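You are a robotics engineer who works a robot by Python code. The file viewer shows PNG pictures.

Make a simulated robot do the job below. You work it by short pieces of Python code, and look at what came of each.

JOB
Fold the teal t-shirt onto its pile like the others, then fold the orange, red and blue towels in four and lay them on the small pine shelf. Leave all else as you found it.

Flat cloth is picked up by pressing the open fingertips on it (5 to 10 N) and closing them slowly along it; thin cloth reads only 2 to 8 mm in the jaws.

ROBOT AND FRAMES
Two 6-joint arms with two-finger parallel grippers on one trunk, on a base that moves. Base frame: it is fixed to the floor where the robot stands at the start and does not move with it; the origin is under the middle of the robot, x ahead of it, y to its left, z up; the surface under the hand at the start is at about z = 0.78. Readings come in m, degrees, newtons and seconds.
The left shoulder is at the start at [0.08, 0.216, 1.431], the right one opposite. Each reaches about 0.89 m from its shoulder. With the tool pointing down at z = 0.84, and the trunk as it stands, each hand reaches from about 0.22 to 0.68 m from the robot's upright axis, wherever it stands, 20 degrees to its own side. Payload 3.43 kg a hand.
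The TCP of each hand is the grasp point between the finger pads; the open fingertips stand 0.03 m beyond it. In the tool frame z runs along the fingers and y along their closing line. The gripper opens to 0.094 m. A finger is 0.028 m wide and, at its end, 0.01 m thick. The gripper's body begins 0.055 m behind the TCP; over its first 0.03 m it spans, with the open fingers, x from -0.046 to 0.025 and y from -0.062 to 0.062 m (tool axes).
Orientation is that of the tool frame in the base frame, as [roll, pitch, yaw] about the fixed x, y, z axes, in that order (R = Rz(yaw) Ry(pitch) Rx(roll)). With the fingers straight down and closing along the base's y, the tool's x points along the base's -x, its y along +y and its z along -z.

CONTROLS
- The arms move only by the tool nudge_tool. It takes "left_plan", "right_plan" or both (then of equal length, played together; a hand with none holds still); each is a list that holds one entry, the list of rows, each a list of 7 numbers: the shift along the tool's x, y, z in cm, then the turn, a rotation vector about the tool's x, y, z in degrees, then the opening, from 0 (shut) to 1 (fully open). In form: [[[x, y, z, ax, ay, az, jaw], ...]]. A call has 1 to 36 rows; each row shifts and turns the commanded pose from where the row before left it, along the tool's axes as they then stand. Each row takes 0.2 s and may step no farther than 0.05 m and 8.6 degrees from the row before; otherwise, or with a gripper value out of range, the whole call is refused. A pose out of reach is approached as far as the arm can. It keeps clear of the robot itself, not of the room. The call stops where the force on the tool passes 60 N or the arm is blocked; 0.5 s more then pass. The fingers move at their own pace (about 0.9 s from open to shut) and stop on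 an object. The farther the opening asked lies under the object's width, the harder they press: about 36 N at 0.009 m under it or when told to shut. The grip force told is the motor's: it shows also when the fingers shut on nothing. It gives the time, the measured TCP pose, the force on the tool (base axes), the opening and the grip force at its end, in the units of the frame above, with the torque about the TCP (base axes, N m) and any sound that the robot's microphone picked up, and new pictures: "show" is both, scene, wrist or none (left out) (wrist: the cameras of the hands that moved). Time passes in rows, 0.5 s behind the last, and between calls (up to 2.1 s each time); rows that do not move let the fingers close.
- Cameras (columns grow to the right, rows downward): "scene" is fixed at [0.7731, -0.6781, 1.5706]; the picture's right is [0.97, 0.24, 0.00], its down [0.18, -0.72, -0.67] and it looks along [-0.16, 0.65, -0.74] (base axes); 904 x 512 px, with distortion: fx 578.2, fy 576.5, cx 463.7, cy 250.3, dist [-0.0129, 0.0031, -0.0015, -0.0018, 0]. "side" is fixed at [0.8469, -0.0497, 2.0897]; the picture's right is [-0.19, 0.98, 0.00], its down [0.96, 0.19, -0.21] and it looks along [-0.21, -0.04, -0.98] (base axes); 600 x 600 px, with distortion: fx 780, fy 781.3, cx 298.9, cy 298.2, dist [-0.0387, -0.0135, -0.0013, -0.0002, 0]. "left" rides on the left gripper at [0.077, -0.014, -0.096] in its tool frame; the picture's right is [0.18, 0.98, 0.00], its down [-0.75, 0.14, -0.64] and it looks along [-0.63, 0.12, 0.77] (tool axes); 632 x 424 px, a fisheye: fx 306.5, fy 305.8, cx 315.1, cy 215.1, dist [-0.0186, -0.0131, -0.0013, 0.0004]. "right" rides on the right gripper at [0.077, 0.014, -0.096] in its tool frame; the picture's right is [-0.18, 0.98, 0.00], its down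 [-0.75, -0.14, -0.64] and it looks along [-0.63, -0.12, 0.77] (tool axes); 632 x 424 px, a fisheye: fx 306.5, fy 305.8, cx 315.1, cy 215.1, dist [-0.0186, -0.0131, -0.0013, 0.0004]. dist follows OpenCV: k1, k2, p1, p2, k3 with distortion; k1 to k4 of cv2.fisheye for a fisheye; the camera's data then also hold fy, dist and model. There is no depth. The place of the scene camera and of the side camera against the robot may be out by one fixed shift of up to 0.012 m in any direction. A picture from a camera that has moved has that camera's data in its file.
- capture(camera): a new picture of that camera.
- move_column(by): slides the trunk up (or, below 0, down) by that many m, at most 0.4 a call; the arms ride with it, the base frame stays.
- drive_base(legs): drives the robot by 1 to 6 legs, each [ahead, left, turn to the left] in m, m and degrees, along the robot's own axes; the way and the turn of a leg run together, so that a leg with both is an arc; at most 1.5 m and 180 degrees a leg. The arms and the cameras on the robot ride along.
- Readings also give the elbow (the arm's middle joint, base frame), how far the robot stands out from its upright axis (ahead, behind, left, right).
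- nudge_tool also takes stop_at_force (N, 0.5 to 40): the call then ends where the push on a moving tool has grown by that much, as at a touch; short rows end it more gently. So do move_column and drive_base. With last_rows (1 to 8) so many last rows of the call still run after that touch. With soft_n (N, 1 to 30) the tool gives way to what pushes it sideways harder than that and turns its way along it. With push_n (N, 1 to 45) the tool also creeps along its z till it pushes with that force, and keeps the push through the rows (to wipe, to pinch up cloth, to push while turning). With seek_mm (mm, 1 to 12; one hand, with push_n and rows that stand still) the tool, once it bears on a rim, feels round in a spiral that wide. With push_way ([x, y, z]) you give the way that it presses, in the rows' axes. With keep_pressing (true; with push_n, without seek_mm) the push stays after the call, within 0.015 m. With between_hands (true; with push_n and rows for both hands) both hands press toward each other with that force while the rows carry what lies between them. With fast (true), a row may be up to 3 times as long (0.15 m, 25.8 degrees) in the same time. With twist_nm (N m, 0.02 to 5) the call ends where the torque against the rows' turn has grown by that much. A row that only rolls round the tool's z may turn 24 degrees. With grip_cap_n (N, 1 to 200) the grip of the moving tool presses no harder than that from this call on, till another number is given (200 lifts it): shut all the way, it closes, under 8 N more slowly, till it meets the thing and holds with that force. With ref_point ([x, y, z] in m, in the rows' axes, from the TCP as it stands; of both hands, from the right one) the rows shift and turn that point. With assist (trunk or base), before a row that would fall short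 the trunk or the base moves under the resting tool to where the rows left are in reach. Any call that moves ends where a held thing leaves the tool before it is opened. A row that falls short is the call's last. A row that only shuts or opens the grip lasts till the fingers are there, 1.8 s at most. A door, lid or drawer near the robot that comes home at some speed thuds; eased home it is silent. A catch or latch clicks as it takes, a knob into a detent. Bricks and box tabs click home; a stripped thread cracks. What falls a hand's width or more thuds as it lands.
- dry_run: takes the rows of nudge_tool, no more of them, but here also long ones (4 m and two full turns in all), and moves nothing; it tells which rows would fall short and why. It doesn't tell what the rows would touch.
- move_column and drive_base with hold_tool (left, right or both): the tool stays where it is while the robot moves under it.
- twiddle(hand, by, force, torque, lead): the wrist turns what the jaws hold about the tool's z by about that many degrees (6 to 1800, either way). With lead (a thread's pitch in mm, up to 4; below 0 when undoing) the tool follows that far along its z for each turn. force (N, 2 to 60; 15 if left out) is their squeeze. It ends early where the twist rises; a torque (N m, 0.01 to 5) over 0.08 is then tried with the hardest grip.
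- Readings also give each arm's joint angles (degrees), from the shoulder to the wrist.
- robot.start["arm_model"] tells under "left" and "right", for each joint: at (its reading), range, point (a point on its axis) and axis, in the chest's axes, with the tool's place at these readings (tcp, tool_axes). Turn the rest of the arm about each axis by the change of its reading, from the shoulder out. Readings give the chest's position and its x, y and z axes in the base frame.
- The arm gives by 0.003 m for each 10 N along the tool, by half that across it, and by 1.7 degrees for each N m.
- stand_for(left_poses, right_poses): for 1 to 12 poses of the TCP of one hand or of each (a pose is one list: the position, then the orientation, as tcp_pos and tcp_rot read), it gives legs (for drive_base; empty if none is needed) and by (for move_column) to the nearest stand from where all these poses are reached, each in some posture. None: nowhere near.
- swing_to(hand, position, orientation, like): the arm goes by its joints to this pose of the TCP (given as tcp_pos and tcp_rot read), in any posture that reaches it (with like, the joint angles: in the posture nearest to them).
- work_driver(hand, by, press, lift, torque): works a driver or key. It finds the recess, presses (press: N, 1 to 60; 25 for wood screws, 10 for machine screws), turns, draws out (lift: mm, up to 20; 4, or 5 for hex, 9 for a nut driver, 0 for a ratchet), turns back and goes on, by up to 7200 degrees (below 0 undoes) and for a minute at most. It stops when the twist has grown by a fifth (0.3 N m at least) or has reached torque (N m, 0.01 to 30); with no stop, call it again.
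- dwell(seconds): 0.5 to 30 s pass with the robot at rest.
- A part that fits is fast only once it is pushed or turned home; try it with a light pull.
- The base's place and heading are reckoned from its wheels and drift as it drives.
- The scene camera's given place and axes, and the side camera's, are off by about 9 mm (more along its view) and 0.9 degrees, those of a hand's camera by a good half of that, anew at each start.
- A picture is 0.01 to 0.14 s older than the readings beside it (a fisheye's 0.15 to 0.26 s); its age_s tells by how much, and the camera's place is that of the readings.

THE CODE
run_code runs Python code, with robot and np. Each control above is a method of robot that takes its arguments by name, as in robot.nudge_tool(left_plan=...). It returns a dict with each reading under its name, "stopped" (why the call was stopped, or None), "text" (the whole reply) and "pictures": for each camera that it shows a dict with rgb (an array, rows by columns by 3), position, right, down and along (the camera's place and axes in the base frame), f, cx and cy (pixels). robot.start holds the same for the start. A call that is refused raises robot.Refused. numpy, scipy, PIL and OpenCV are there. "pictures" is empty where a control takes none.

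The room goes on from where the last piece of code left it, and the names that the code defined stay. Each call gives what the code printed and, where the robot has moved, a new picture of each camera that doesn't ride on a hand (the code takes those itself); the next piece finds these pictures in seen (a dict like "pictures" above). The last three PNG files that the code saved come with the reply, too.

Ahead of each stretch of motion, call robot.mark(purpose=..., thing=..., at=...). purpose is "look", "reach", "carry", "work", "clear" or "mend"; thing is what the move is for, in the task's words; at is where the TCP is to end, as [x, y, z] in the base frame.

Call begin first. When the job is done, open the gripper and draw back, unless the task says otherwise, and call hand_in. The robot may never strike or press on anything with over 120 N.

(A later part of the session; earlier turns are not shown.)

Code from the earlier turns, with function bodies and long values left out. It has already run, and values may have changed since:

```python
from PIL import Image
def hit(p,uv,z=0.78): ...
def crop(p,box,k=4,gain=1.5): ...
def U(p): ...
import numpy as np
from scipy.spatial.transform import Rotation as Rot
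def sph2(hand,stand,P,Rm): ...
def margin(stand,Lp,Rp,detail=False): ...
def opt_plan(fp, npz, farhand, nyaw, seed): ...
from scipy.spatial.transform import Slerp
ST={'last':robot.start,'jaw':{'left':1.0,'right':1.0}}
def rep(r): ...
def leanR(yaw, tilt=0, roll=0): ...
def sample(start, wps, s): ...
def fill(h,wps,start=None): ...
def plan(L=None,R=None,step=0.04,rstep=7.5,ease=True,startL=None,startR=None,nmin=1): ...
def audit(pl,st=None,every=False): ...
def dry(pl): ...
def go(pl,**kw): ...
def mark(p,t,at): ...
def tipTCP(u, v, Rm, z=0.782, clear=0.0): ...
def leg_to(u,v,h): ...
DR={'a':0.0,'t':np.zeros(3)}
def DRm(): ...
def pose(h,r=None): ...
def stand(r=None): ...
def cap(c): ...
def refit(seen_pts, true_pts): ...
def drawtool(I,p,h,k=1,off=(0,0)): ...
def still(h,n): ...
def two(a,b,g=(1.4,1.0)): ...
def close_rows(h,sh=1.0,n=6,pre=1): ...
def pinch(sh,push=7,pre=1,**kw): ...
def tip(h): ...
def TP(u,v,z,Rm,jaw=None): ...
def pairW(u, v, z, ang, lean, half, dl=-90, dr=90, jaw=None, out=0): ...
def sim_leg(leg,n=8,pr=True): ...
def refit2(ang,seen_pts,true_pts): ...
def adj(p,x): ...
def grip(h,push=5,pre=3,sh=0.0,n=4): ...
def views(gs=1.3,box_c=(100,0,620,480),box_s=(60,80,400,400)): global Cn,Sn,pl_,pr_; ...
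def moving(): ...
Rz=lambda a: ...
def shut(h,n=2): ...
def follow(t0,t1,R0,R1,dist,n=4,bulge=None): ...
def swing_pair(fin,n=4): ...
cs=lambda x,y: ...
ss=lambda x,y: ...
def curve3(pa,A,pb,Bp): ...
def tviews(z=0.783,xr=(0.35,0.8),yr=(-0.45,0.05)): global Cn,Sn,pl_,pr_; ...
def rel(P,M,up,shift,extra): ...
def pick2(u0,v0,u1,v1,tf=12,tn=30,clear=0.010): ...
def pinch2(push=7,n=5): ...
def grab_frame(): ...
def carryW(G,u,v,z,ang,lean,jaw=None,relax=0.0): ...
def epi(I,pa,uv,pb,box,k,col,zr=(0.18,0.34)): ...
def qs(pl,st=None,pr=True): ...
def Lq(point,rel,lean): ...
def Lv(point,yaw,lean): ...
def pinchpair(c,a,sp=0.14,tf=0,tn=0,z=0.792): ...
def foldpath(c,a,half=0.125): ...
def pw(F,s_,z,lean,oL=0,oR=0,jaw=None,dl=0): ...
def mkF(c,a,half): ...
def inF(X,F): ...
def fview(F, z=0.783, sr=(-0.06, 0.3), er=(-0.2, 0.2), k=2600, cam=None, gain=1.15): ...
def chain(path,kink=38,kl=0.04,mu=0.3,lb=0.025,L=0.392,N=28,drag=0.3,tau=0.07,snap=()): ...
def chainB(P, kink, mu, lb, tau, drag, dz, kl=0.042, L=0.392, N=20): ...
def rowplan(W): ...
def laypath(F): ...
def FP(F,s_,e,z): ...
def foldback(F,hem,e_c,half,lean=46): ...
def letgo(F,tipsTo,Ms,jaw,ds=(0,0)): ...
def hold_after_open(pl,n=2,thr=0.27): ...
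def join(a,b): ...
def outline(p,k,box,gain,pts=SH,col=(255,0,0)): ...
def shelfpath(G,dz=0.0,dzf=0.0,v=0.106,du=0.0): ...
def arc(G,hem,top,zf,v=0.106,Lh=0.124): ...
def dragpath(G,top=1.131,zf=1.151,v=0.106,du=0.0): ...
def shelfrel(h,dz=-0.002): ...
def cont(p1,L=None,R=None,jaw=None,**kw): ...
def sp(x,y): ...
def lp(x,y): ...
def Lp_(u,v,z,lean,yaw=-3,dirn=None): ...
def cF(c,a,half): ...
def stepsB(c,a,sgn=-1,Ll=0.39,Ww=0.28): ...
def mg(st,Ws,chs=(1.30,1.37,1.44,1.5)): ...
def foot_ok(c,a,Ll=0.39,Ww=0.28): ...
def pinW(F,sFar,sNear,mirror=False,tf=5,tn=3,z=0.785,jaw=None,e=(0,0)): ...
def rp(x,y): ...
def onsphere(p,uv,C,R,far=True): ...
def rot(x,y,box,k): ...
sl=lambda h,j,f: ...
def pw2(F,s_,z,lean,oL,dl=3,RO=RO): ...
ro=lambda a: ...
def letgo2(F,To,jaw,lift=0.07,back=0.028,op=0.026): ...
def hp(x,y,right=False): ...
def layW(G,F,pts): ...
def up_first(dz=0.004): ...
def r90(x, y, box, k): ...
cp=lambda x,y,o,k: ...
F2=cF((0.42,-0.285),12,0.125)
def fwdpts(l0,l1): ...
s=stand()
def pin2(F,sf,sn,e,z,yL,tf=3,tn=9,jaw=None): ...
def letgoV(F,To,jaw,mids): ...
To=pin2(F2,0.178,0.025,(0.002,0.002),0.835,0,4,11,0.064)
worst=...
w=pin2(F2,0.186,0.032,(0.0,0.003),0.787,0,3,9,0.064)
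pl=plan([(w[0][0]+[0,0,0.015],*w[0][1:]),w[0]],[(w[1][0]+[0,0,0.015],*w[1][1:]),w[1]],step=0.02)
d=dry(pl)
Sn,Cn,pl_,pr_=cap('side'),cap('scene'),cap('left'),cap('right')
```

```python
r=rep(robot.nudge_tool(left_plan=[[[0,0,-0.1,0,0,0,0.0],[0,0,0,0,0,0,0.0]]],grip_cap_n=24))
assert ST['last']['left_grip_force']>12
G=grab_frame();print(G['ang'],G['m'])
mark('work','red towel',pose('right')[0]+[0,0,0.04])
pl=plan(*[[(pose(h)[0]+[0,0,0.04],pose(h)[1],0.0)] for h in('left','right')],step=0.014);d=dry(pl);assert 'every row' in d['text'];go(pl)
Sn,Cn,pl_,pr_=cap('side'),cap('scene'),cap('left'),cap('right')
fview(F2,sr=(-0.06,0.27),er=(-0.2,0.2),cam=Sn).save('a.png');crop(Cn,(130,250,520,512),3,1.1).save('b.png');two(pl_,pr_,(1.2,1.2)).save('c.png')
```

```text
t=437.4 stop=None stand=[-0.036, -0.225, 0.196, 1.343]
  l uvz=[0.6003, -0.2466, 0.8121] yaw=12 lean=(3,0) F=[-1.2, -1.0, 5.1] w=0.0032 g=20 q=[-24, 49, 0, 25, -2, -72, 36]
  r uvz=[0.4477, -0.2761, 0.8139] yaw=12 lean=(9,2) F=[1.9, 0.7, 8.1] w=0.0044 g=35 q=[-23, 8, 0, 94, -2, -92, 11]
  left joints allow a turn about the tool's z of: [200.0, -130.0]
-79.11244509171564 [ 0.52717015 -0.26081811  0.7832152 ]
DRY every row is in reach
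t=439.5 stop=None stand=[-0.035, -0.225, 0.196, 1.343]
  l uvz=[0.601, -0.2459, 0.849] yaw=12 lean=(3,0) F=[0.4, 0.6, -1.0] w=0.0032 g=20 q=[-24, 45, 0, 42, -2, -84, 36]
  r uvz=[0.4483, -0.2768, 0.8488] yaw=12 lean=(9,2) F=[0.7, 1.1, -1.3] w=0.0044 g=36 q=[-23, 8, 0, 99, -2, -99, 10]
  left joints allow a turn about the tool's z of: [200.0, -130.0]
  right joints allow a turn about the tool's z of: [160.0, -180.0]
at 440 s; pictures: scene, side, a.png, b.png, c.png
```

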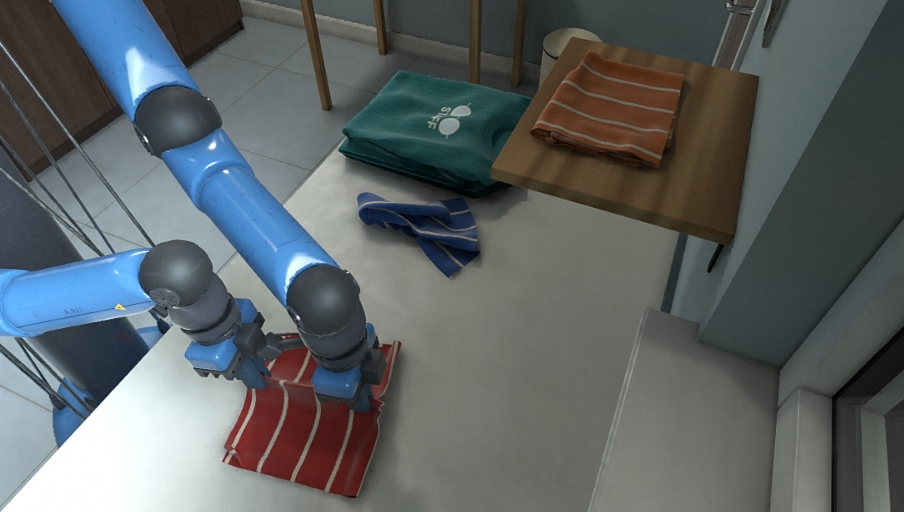

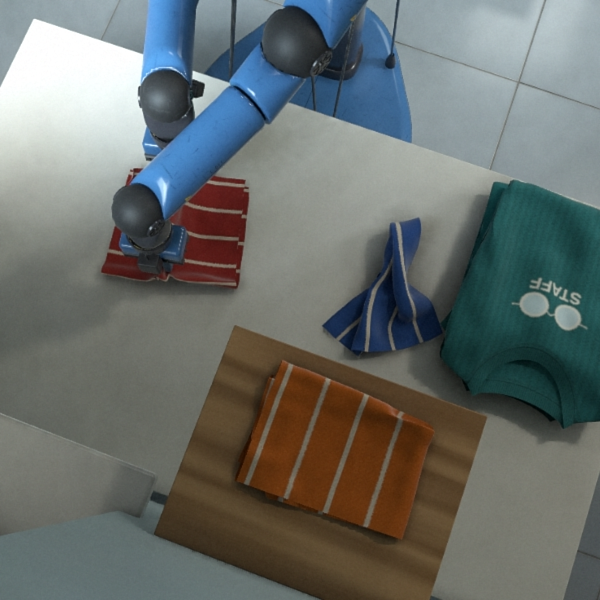

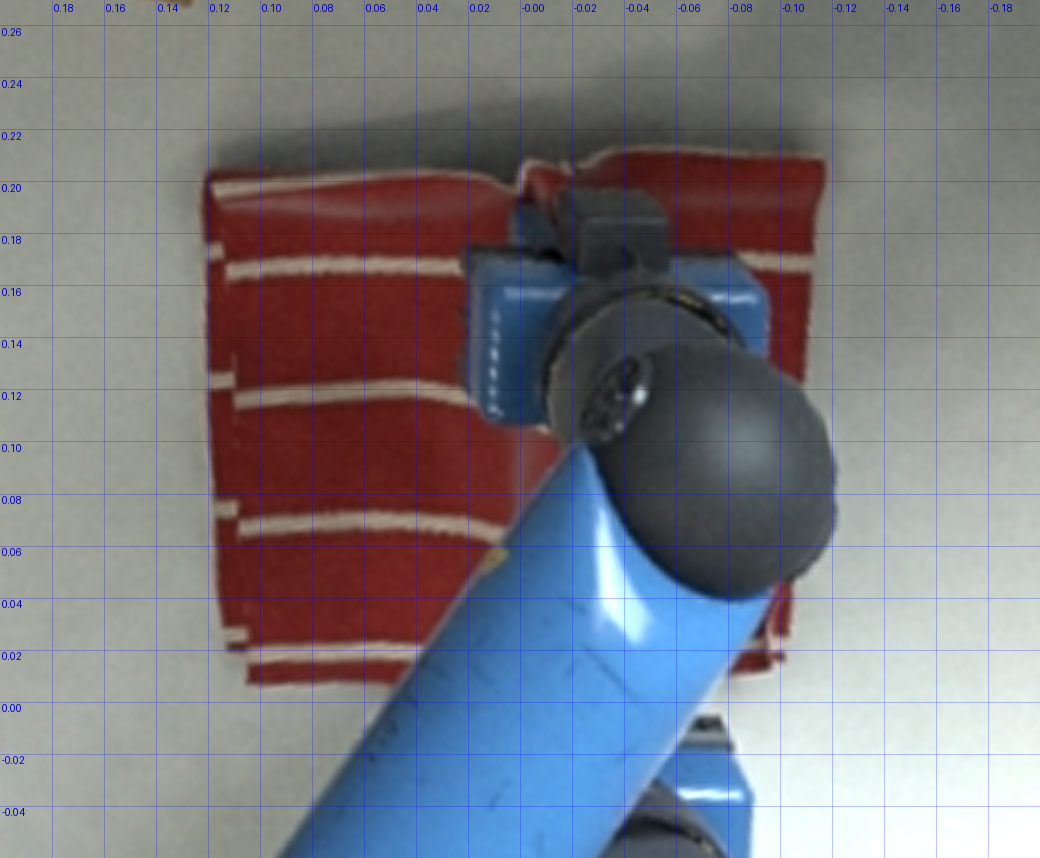

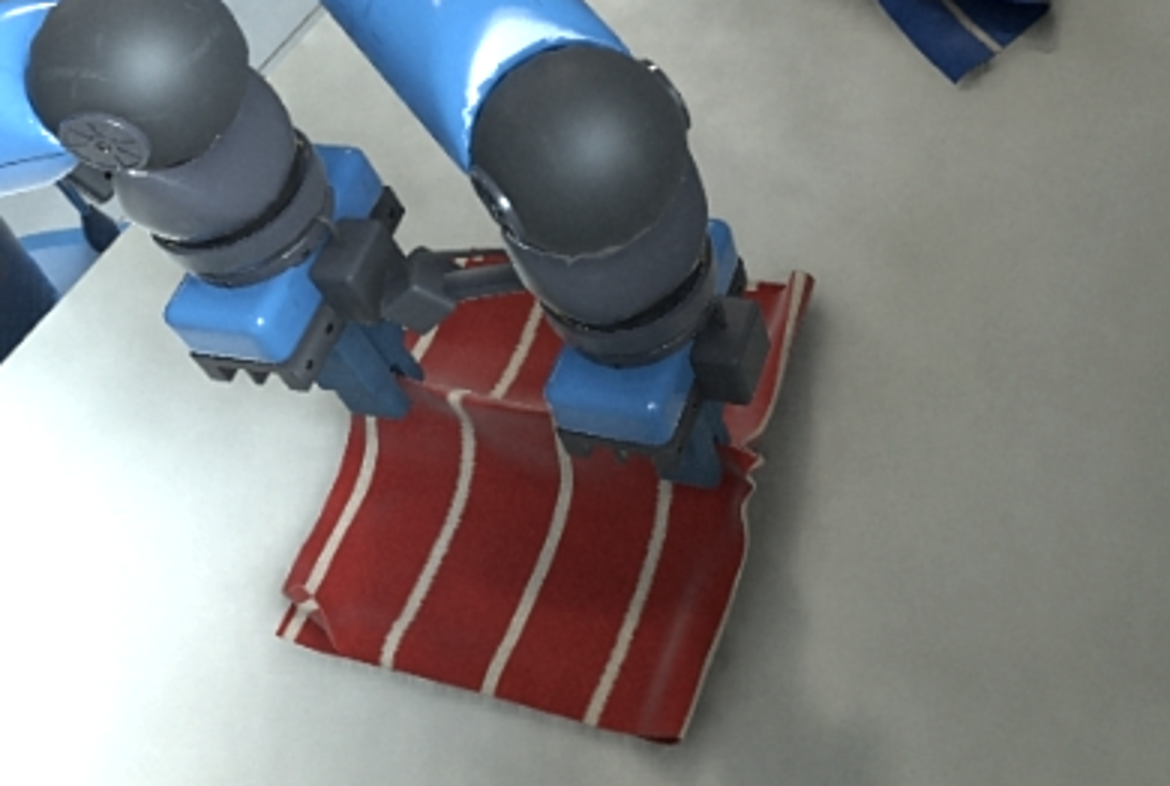

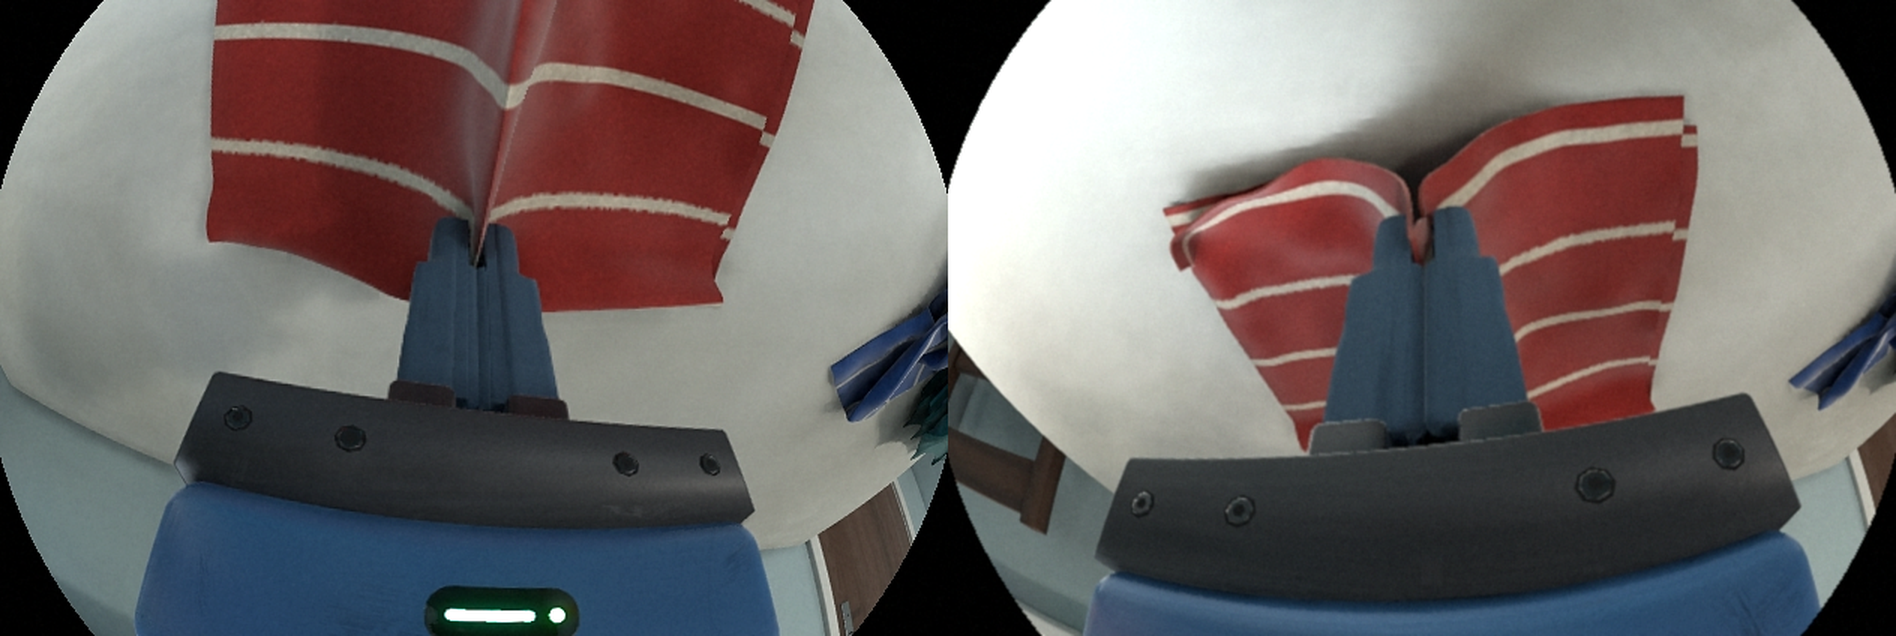

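```python
mark('carry','red towel',np.array([0.90,0.04,1.30]))
r=rep(robot.move_column(by=0.16))
W=[carryW(G,*x) for x in((0.565,-0.25,1.07,-55,13),(0.61,-0.23,1.195,-26,36),(0.67,-0.205,1.32,0,63))]
pl=plan([w[0] for w in W],[w[1] for w in W],step=0.035);d=dry(pl);audit(pl);q=qs(pl,pr=False);print(np.hstack([q['left'],q['right']])[::3].round(0).astype(int))
Sn,Cn,pl_,pr_=cap('side'),cap('scene'),cap('left'),cap('right');two(pl_,pr_,(1.2,1.2)).save('c.png')
```

```text
t=442.1 stop=None stand=[-0.034, -0.225, 0.196, 1.503]
  l uvz=[0.6012, -0.2458, 1.0084] yaw=12 lean=(3,0) F=[-1.3, -0.6, -1.8] w=0.0032 g=20 q=[-24, 45, 0, 42, -2, -84, 36]
  r uvz=[0.4481, -0.2768, 1.0085] yaw=12 lean=(9,2) F=[2.3, 2.1, -0.9] w=0.0044 g=36 q=[-23, 8, 0, 100, -2, -99, 10]
DRY every row is in reach
rows 15 tightest [((0.009, 0), 'two'), ((0.02, 0), 'leftreach'), ((0.027, 4), 'rightj6'), ((0.048, 0), 'rightcol'), ((0.072, 15), 'leftcol')]
[[ -24   45   41   -2  -84   36    0  -23    8   99   -2  -99   10    0]
 [ -19   39   62    4  -92   48    0  -23   13  103   -8 -106  -10    0]
 [ -15   33   83    7  -96   64    0  -24   18  108  -16 -107  -33    0]
 [ -13   30  100    5  -94   80    0  -23   23  112  -20 -102  -55    0]
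 [ -15   28  110   -7  -86   93    0  -20   25  115  -14  -89  -71    0]
 [ -18   29  112  -19  -80  103    0  -16   28  112   -5  -78  -83    0]]
at 443 s; pictures: scene, side, c.png
```

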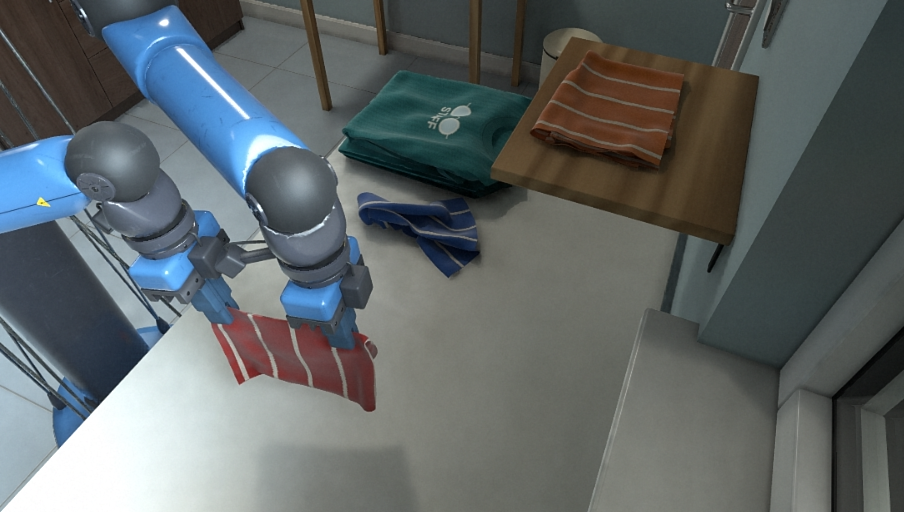

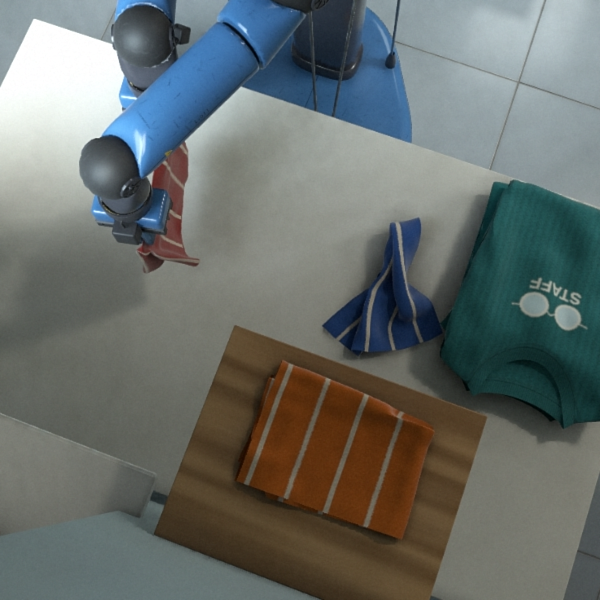

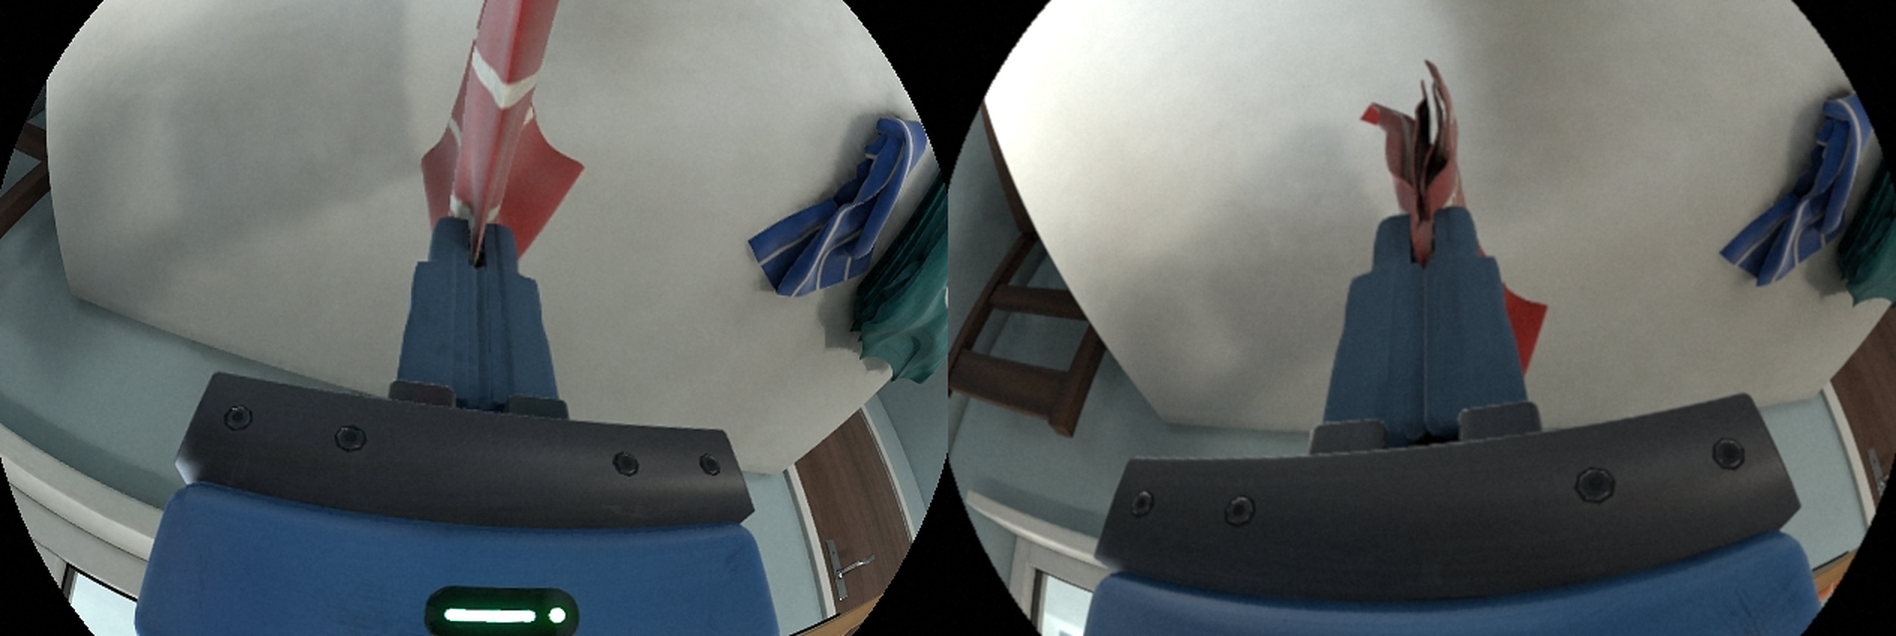

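```python
go(pl)
r=rep(robot.drive_base(legs=[leg_to(0.0,0.085,0)]))
Sn,Cn,pl_,pr_=cap('side'),cap('scene'),cap('left'),cap('right')
I=crop(Sn,(220,180,500,480),4,1.3);drawtool(I,Sn,'left',4,(220,180));drawtool(I,Sn,'right',4,(220,180));I.save('a.png')
crop(Cn,(420,0,760,240),4,1.5).save('b.png')
two(outline(pl_,1,(0,0,632,424),1.2) and pl_,pr_,(1.2,1.2)).save('c.png');print(tip('left'),tip('right'))
```

```text
t=447.6 stop=None stand=[-0.035, -0.225, 0.196, 1.503]
  l uvz=[0.6428, -0.1307, 1.3347] yaw=92 lean=(63,6) F=[-0.9, -3.8, -3.6] w=0.0032 g=20 q=[-18, 29, 0, 112, -19, -80, 103]
  r uvz=[0.6446, -0.2871, 1.3339] yaw=93 lean=(63,19) F=[0.2, 2.1, -3.4] w=0.0044 g=36 q=[-16, 29, 0, 112, -5, -78, -83]
  left joints allow a turn about the tool's z of: [270.0, -70.0]
  right joints allow a turn about the tool's z of: [250.0, -90.0]
t=450.3 stop=None stand=[-0.001, 0.092, 0.08, 1.503]
  l uvz=[0.6764, 0.1843, 1.3341] yaw=92 lean=(63,6) F=[-2.4, -1.2, -0.6] w=0.0032 g=20 q=[-18, 29, 0, 112, -19, -80, 103]
  r uvz=[0.6774, 0.028, 1.334] yaw=93 lean=(63,19) F=[1.0, -0.2, -2.7] w=0.0044 g=36 q=[-16, 29, 0, 112, -5, -78, -83]
[0.7031598  0.18566667 1.32066741] [0.70374225 0.03268219 1.32044434]
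at 451 s; pictures: scene, side, a.png, b.png, c.png
```

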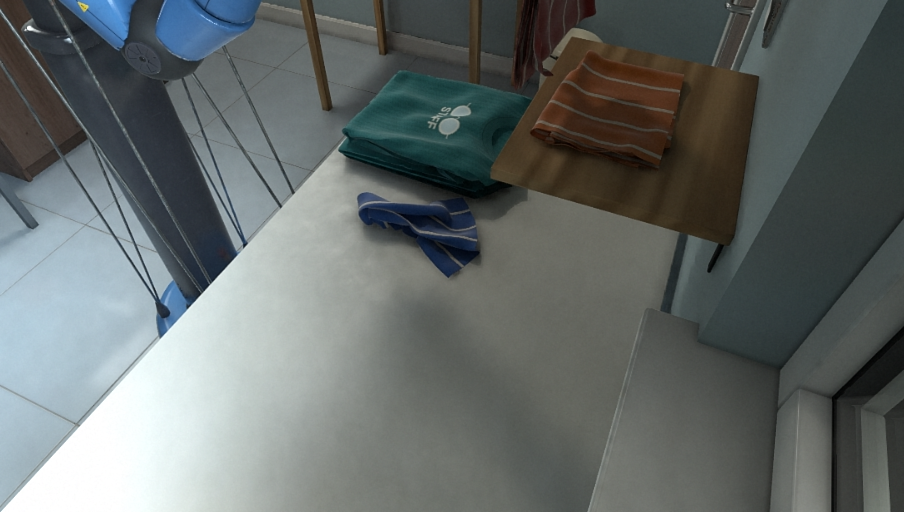

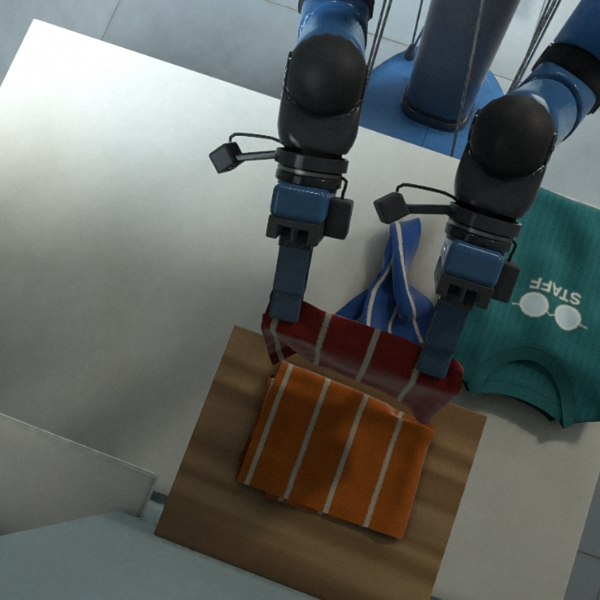

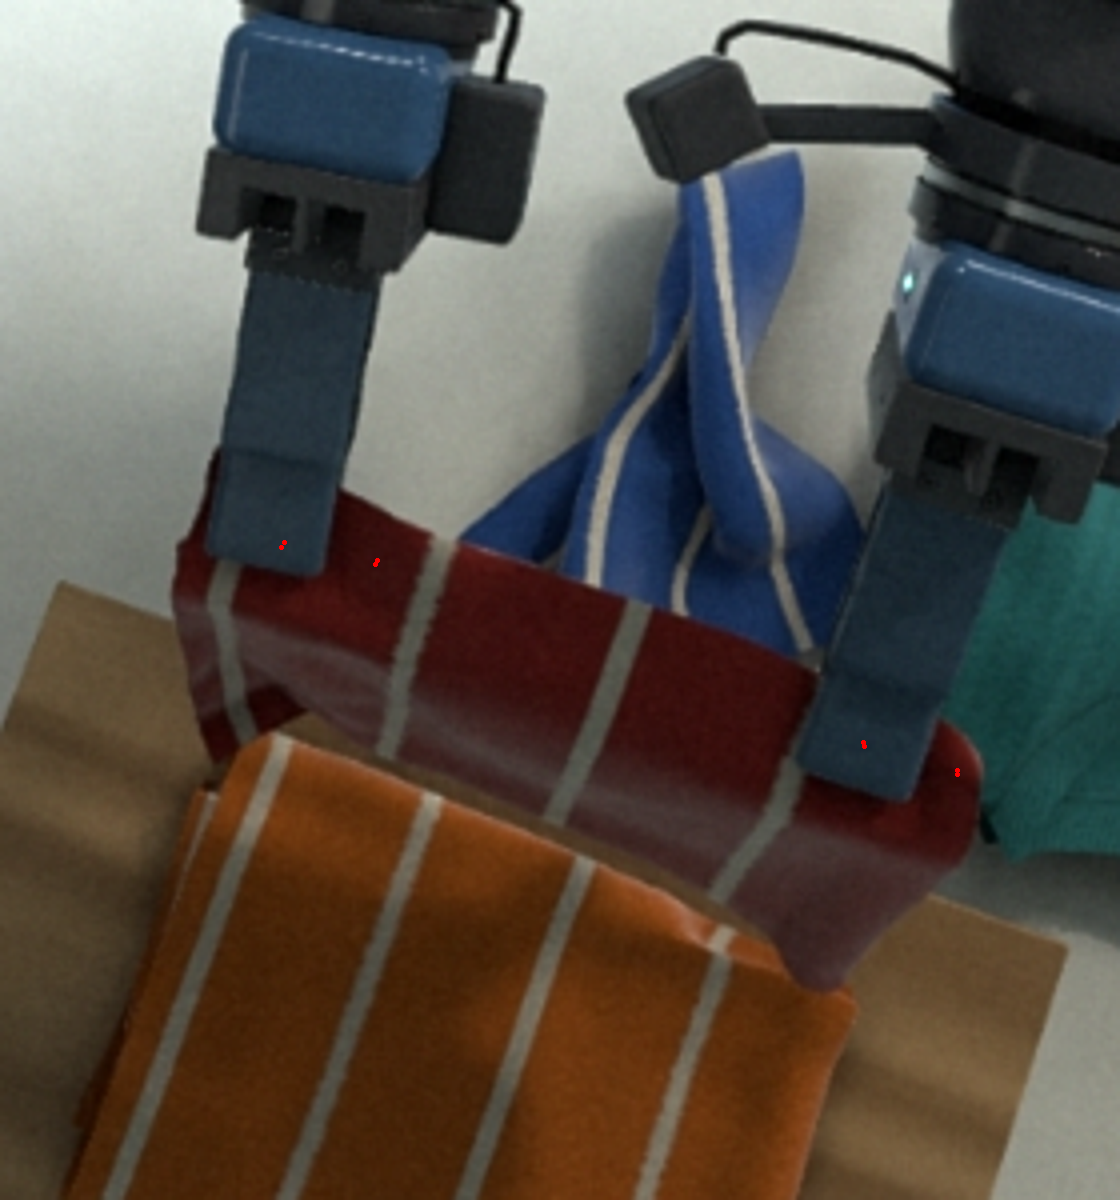

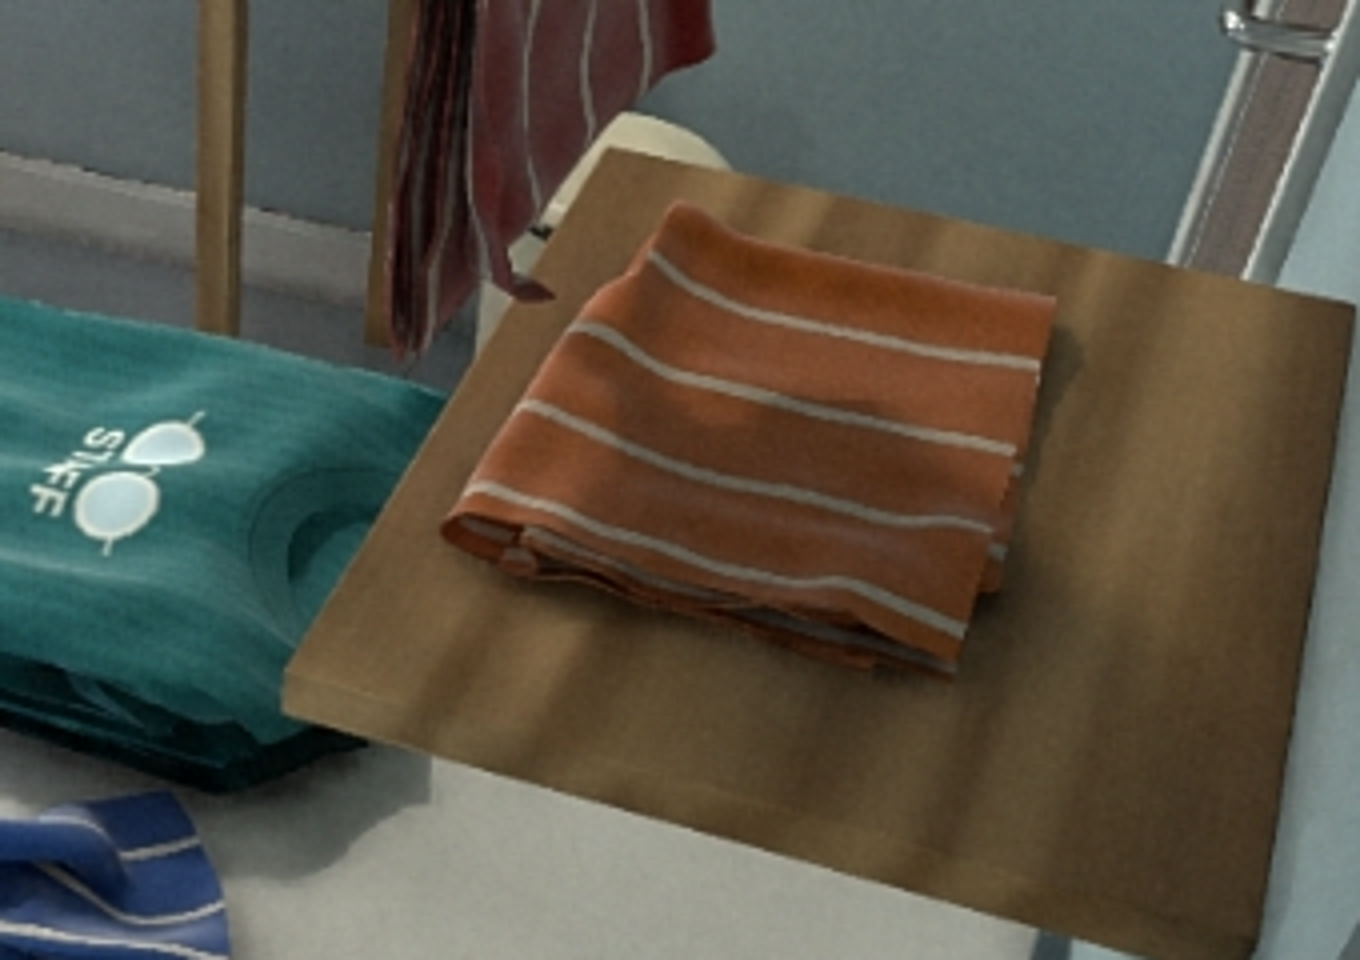

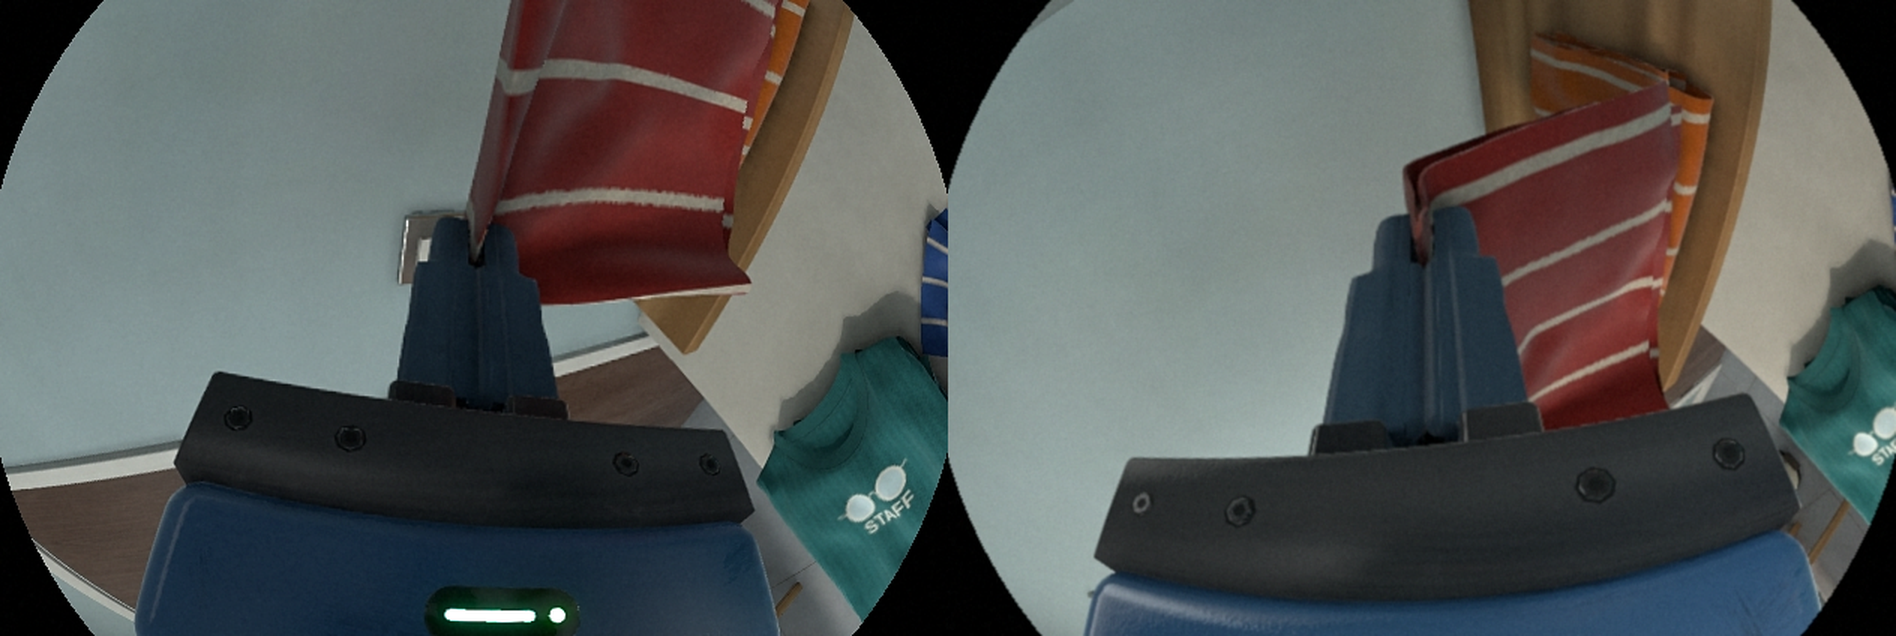

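```python
DR['t']=DR['t']+np.array([0.004,-0.013,0])
W=[carryW(G,u,0.112,z,0,l) for u,z,l in ((0.83,1.312,69),(0.90,1.296,73),(0.924,1.283,75))]
pl=plan([w[0] for w in W],[w[1] for w in W],step=0.03);d=dry(pl);audit(pl)
pl_,pr_,Sn=cap('left'),cap('right'),cap('side')
A1=outline(pl_,3,(380,0,600,260),1.3);A2=outline(pr_,3,(320,0,560,300),1.3);I=Image.new('RGB',(1400,900));I.paste(A1,(0,0));I.paste(A2,(670,0));I.save('a.png')
I=crop(Sn,(220,180,500,480),4,1.3);drawtool(I,Sn,'left',4,(220,180));drawtool(I,Sn,'right',4,(220,180));I.save('b.png')
```

```text
DRY every row is in reach
rows 9 tightest [((0.012, 5), 'two'), ((0.03, 9), 'rightreach'), ((0.036, 9), 'leftreach'), ((0.072, 0), 'leftcol'), ((0.075, 0), 'rightcol')]
at 452 s; pictures: scene, side, a.png, b.png
```

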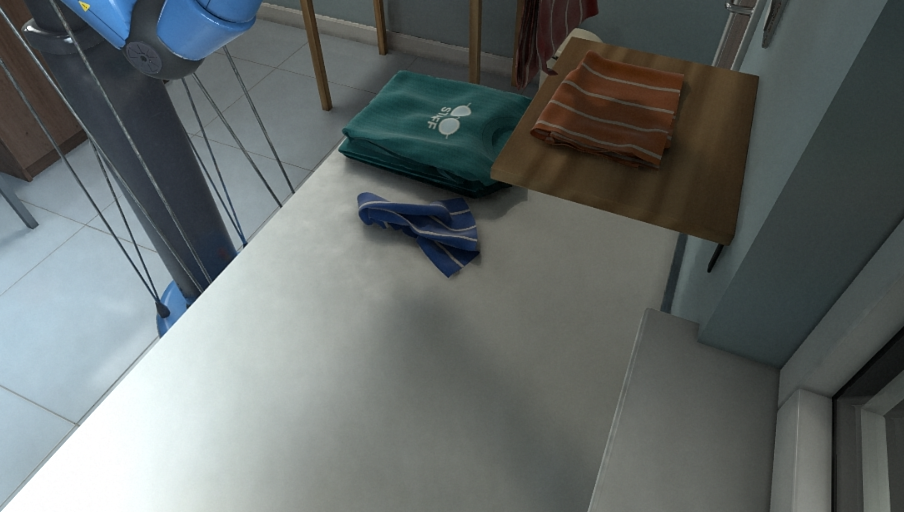

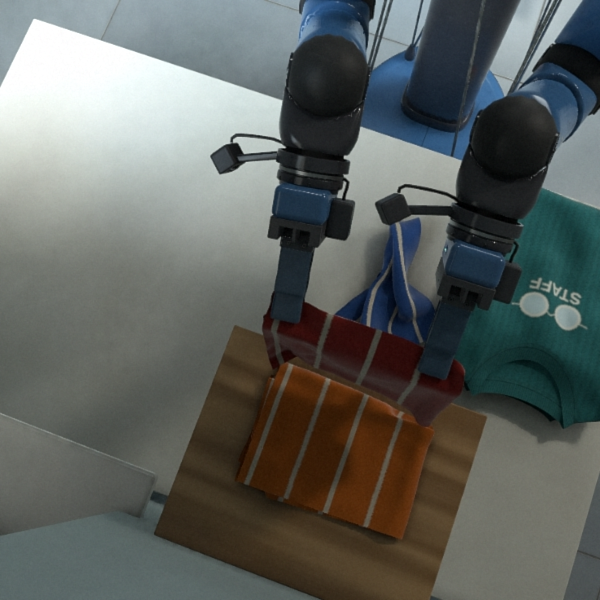

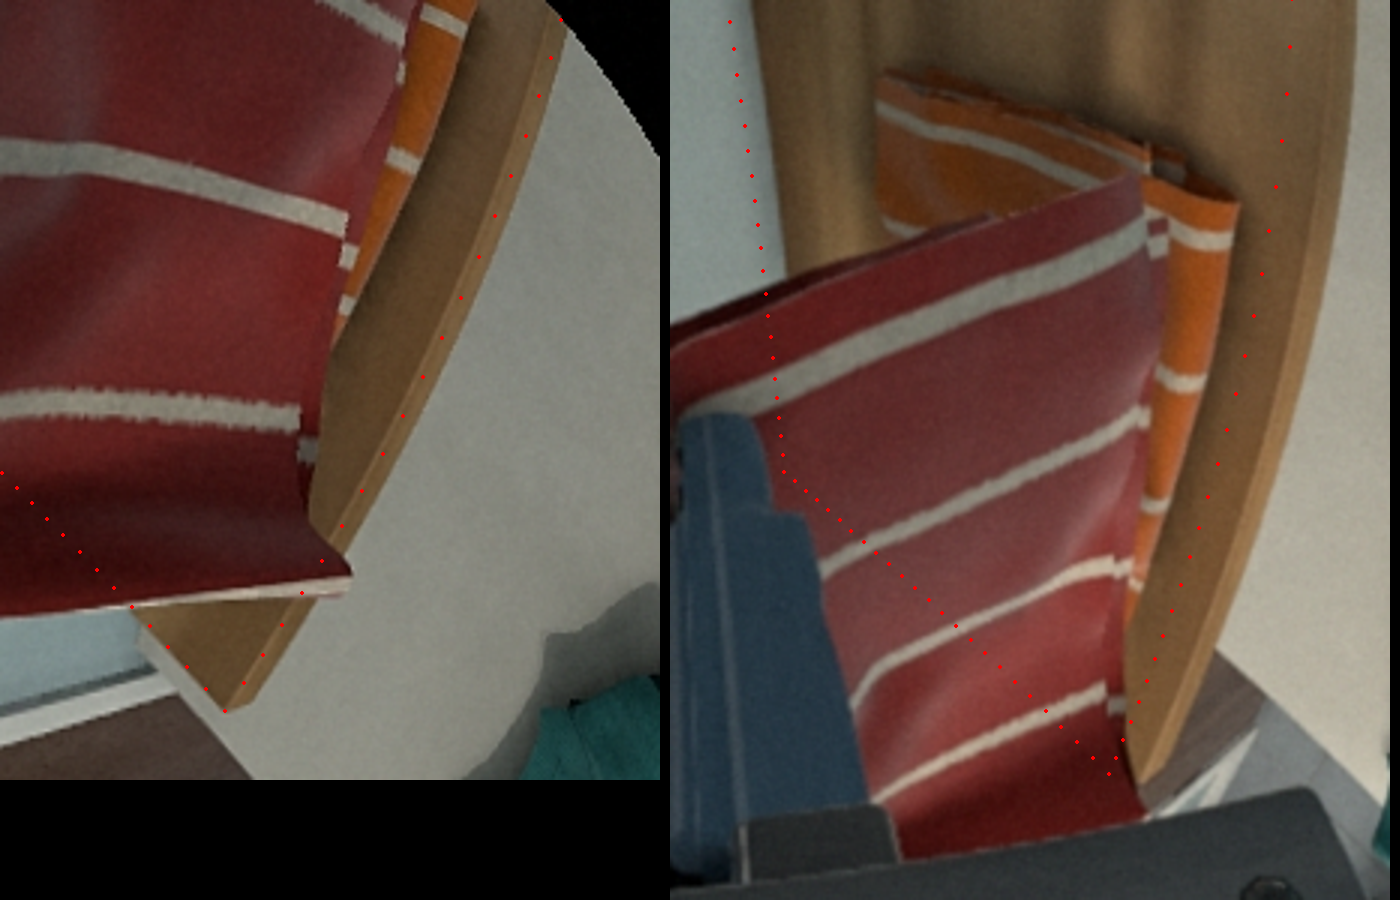

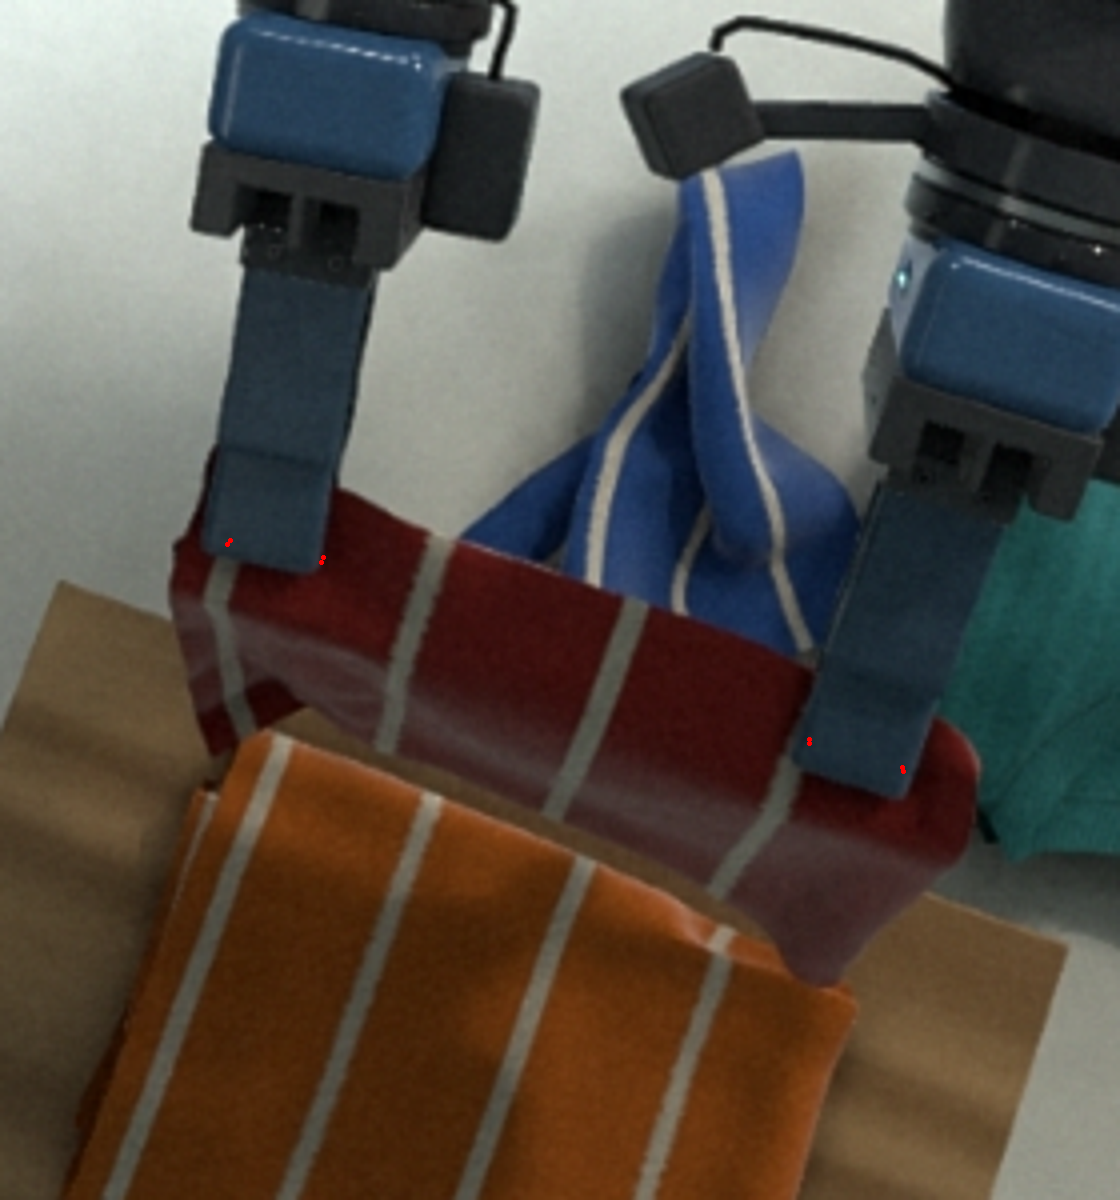

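```python
mark('carry','red towel',carryW(G,0.765,0.112,1.168,0,56)[1][0]);go(pl);robot.dwell(seconds=1.0)
Sn,Cn,pl_,pr_=cap('side'),cap('scene'),cap('left'),cap('right')
crop(Cn,(600,0,800,220),5,1.7).save('a.png');crop(pr_,(280,20,560,320),4,1.4).save('b.png');crop(pl_,(290,0,570,280),4,1.4).save('c.png');print(tip('left'),tip('right'))
```

```text
t=454.1 stop=None stand=[0.002, 0.076, 0.063, 1.503]
  l uvz=[0.8942, 0.1837, 1.2911] yaw=94 lean=(75,12) F=[-1.7, -4.0, -3.1] w=0.0032 g=20 q=[-11, 52, 0, 51, -27, -31, 118]
  r uvz=[0.8948, 0.0287, 1.2917] yaw=95 lean=(75,33) F=[1.2, 1.7, -3.9] w=0.0043 g=36 q=[-12, 53, 0, 48, -6, -27, -83]
  left joints allow a turn about the tool's z of: [290.0, -50.0]
  right joints allow a turn about the tool's z of: [250.0, -90.0]
[0.92311312 0.18538378 1.28333548] [0.92337573 0.03364438 1.28398744]
at 455 s; pictures: scene, side, a.png, b.png, c.png
```

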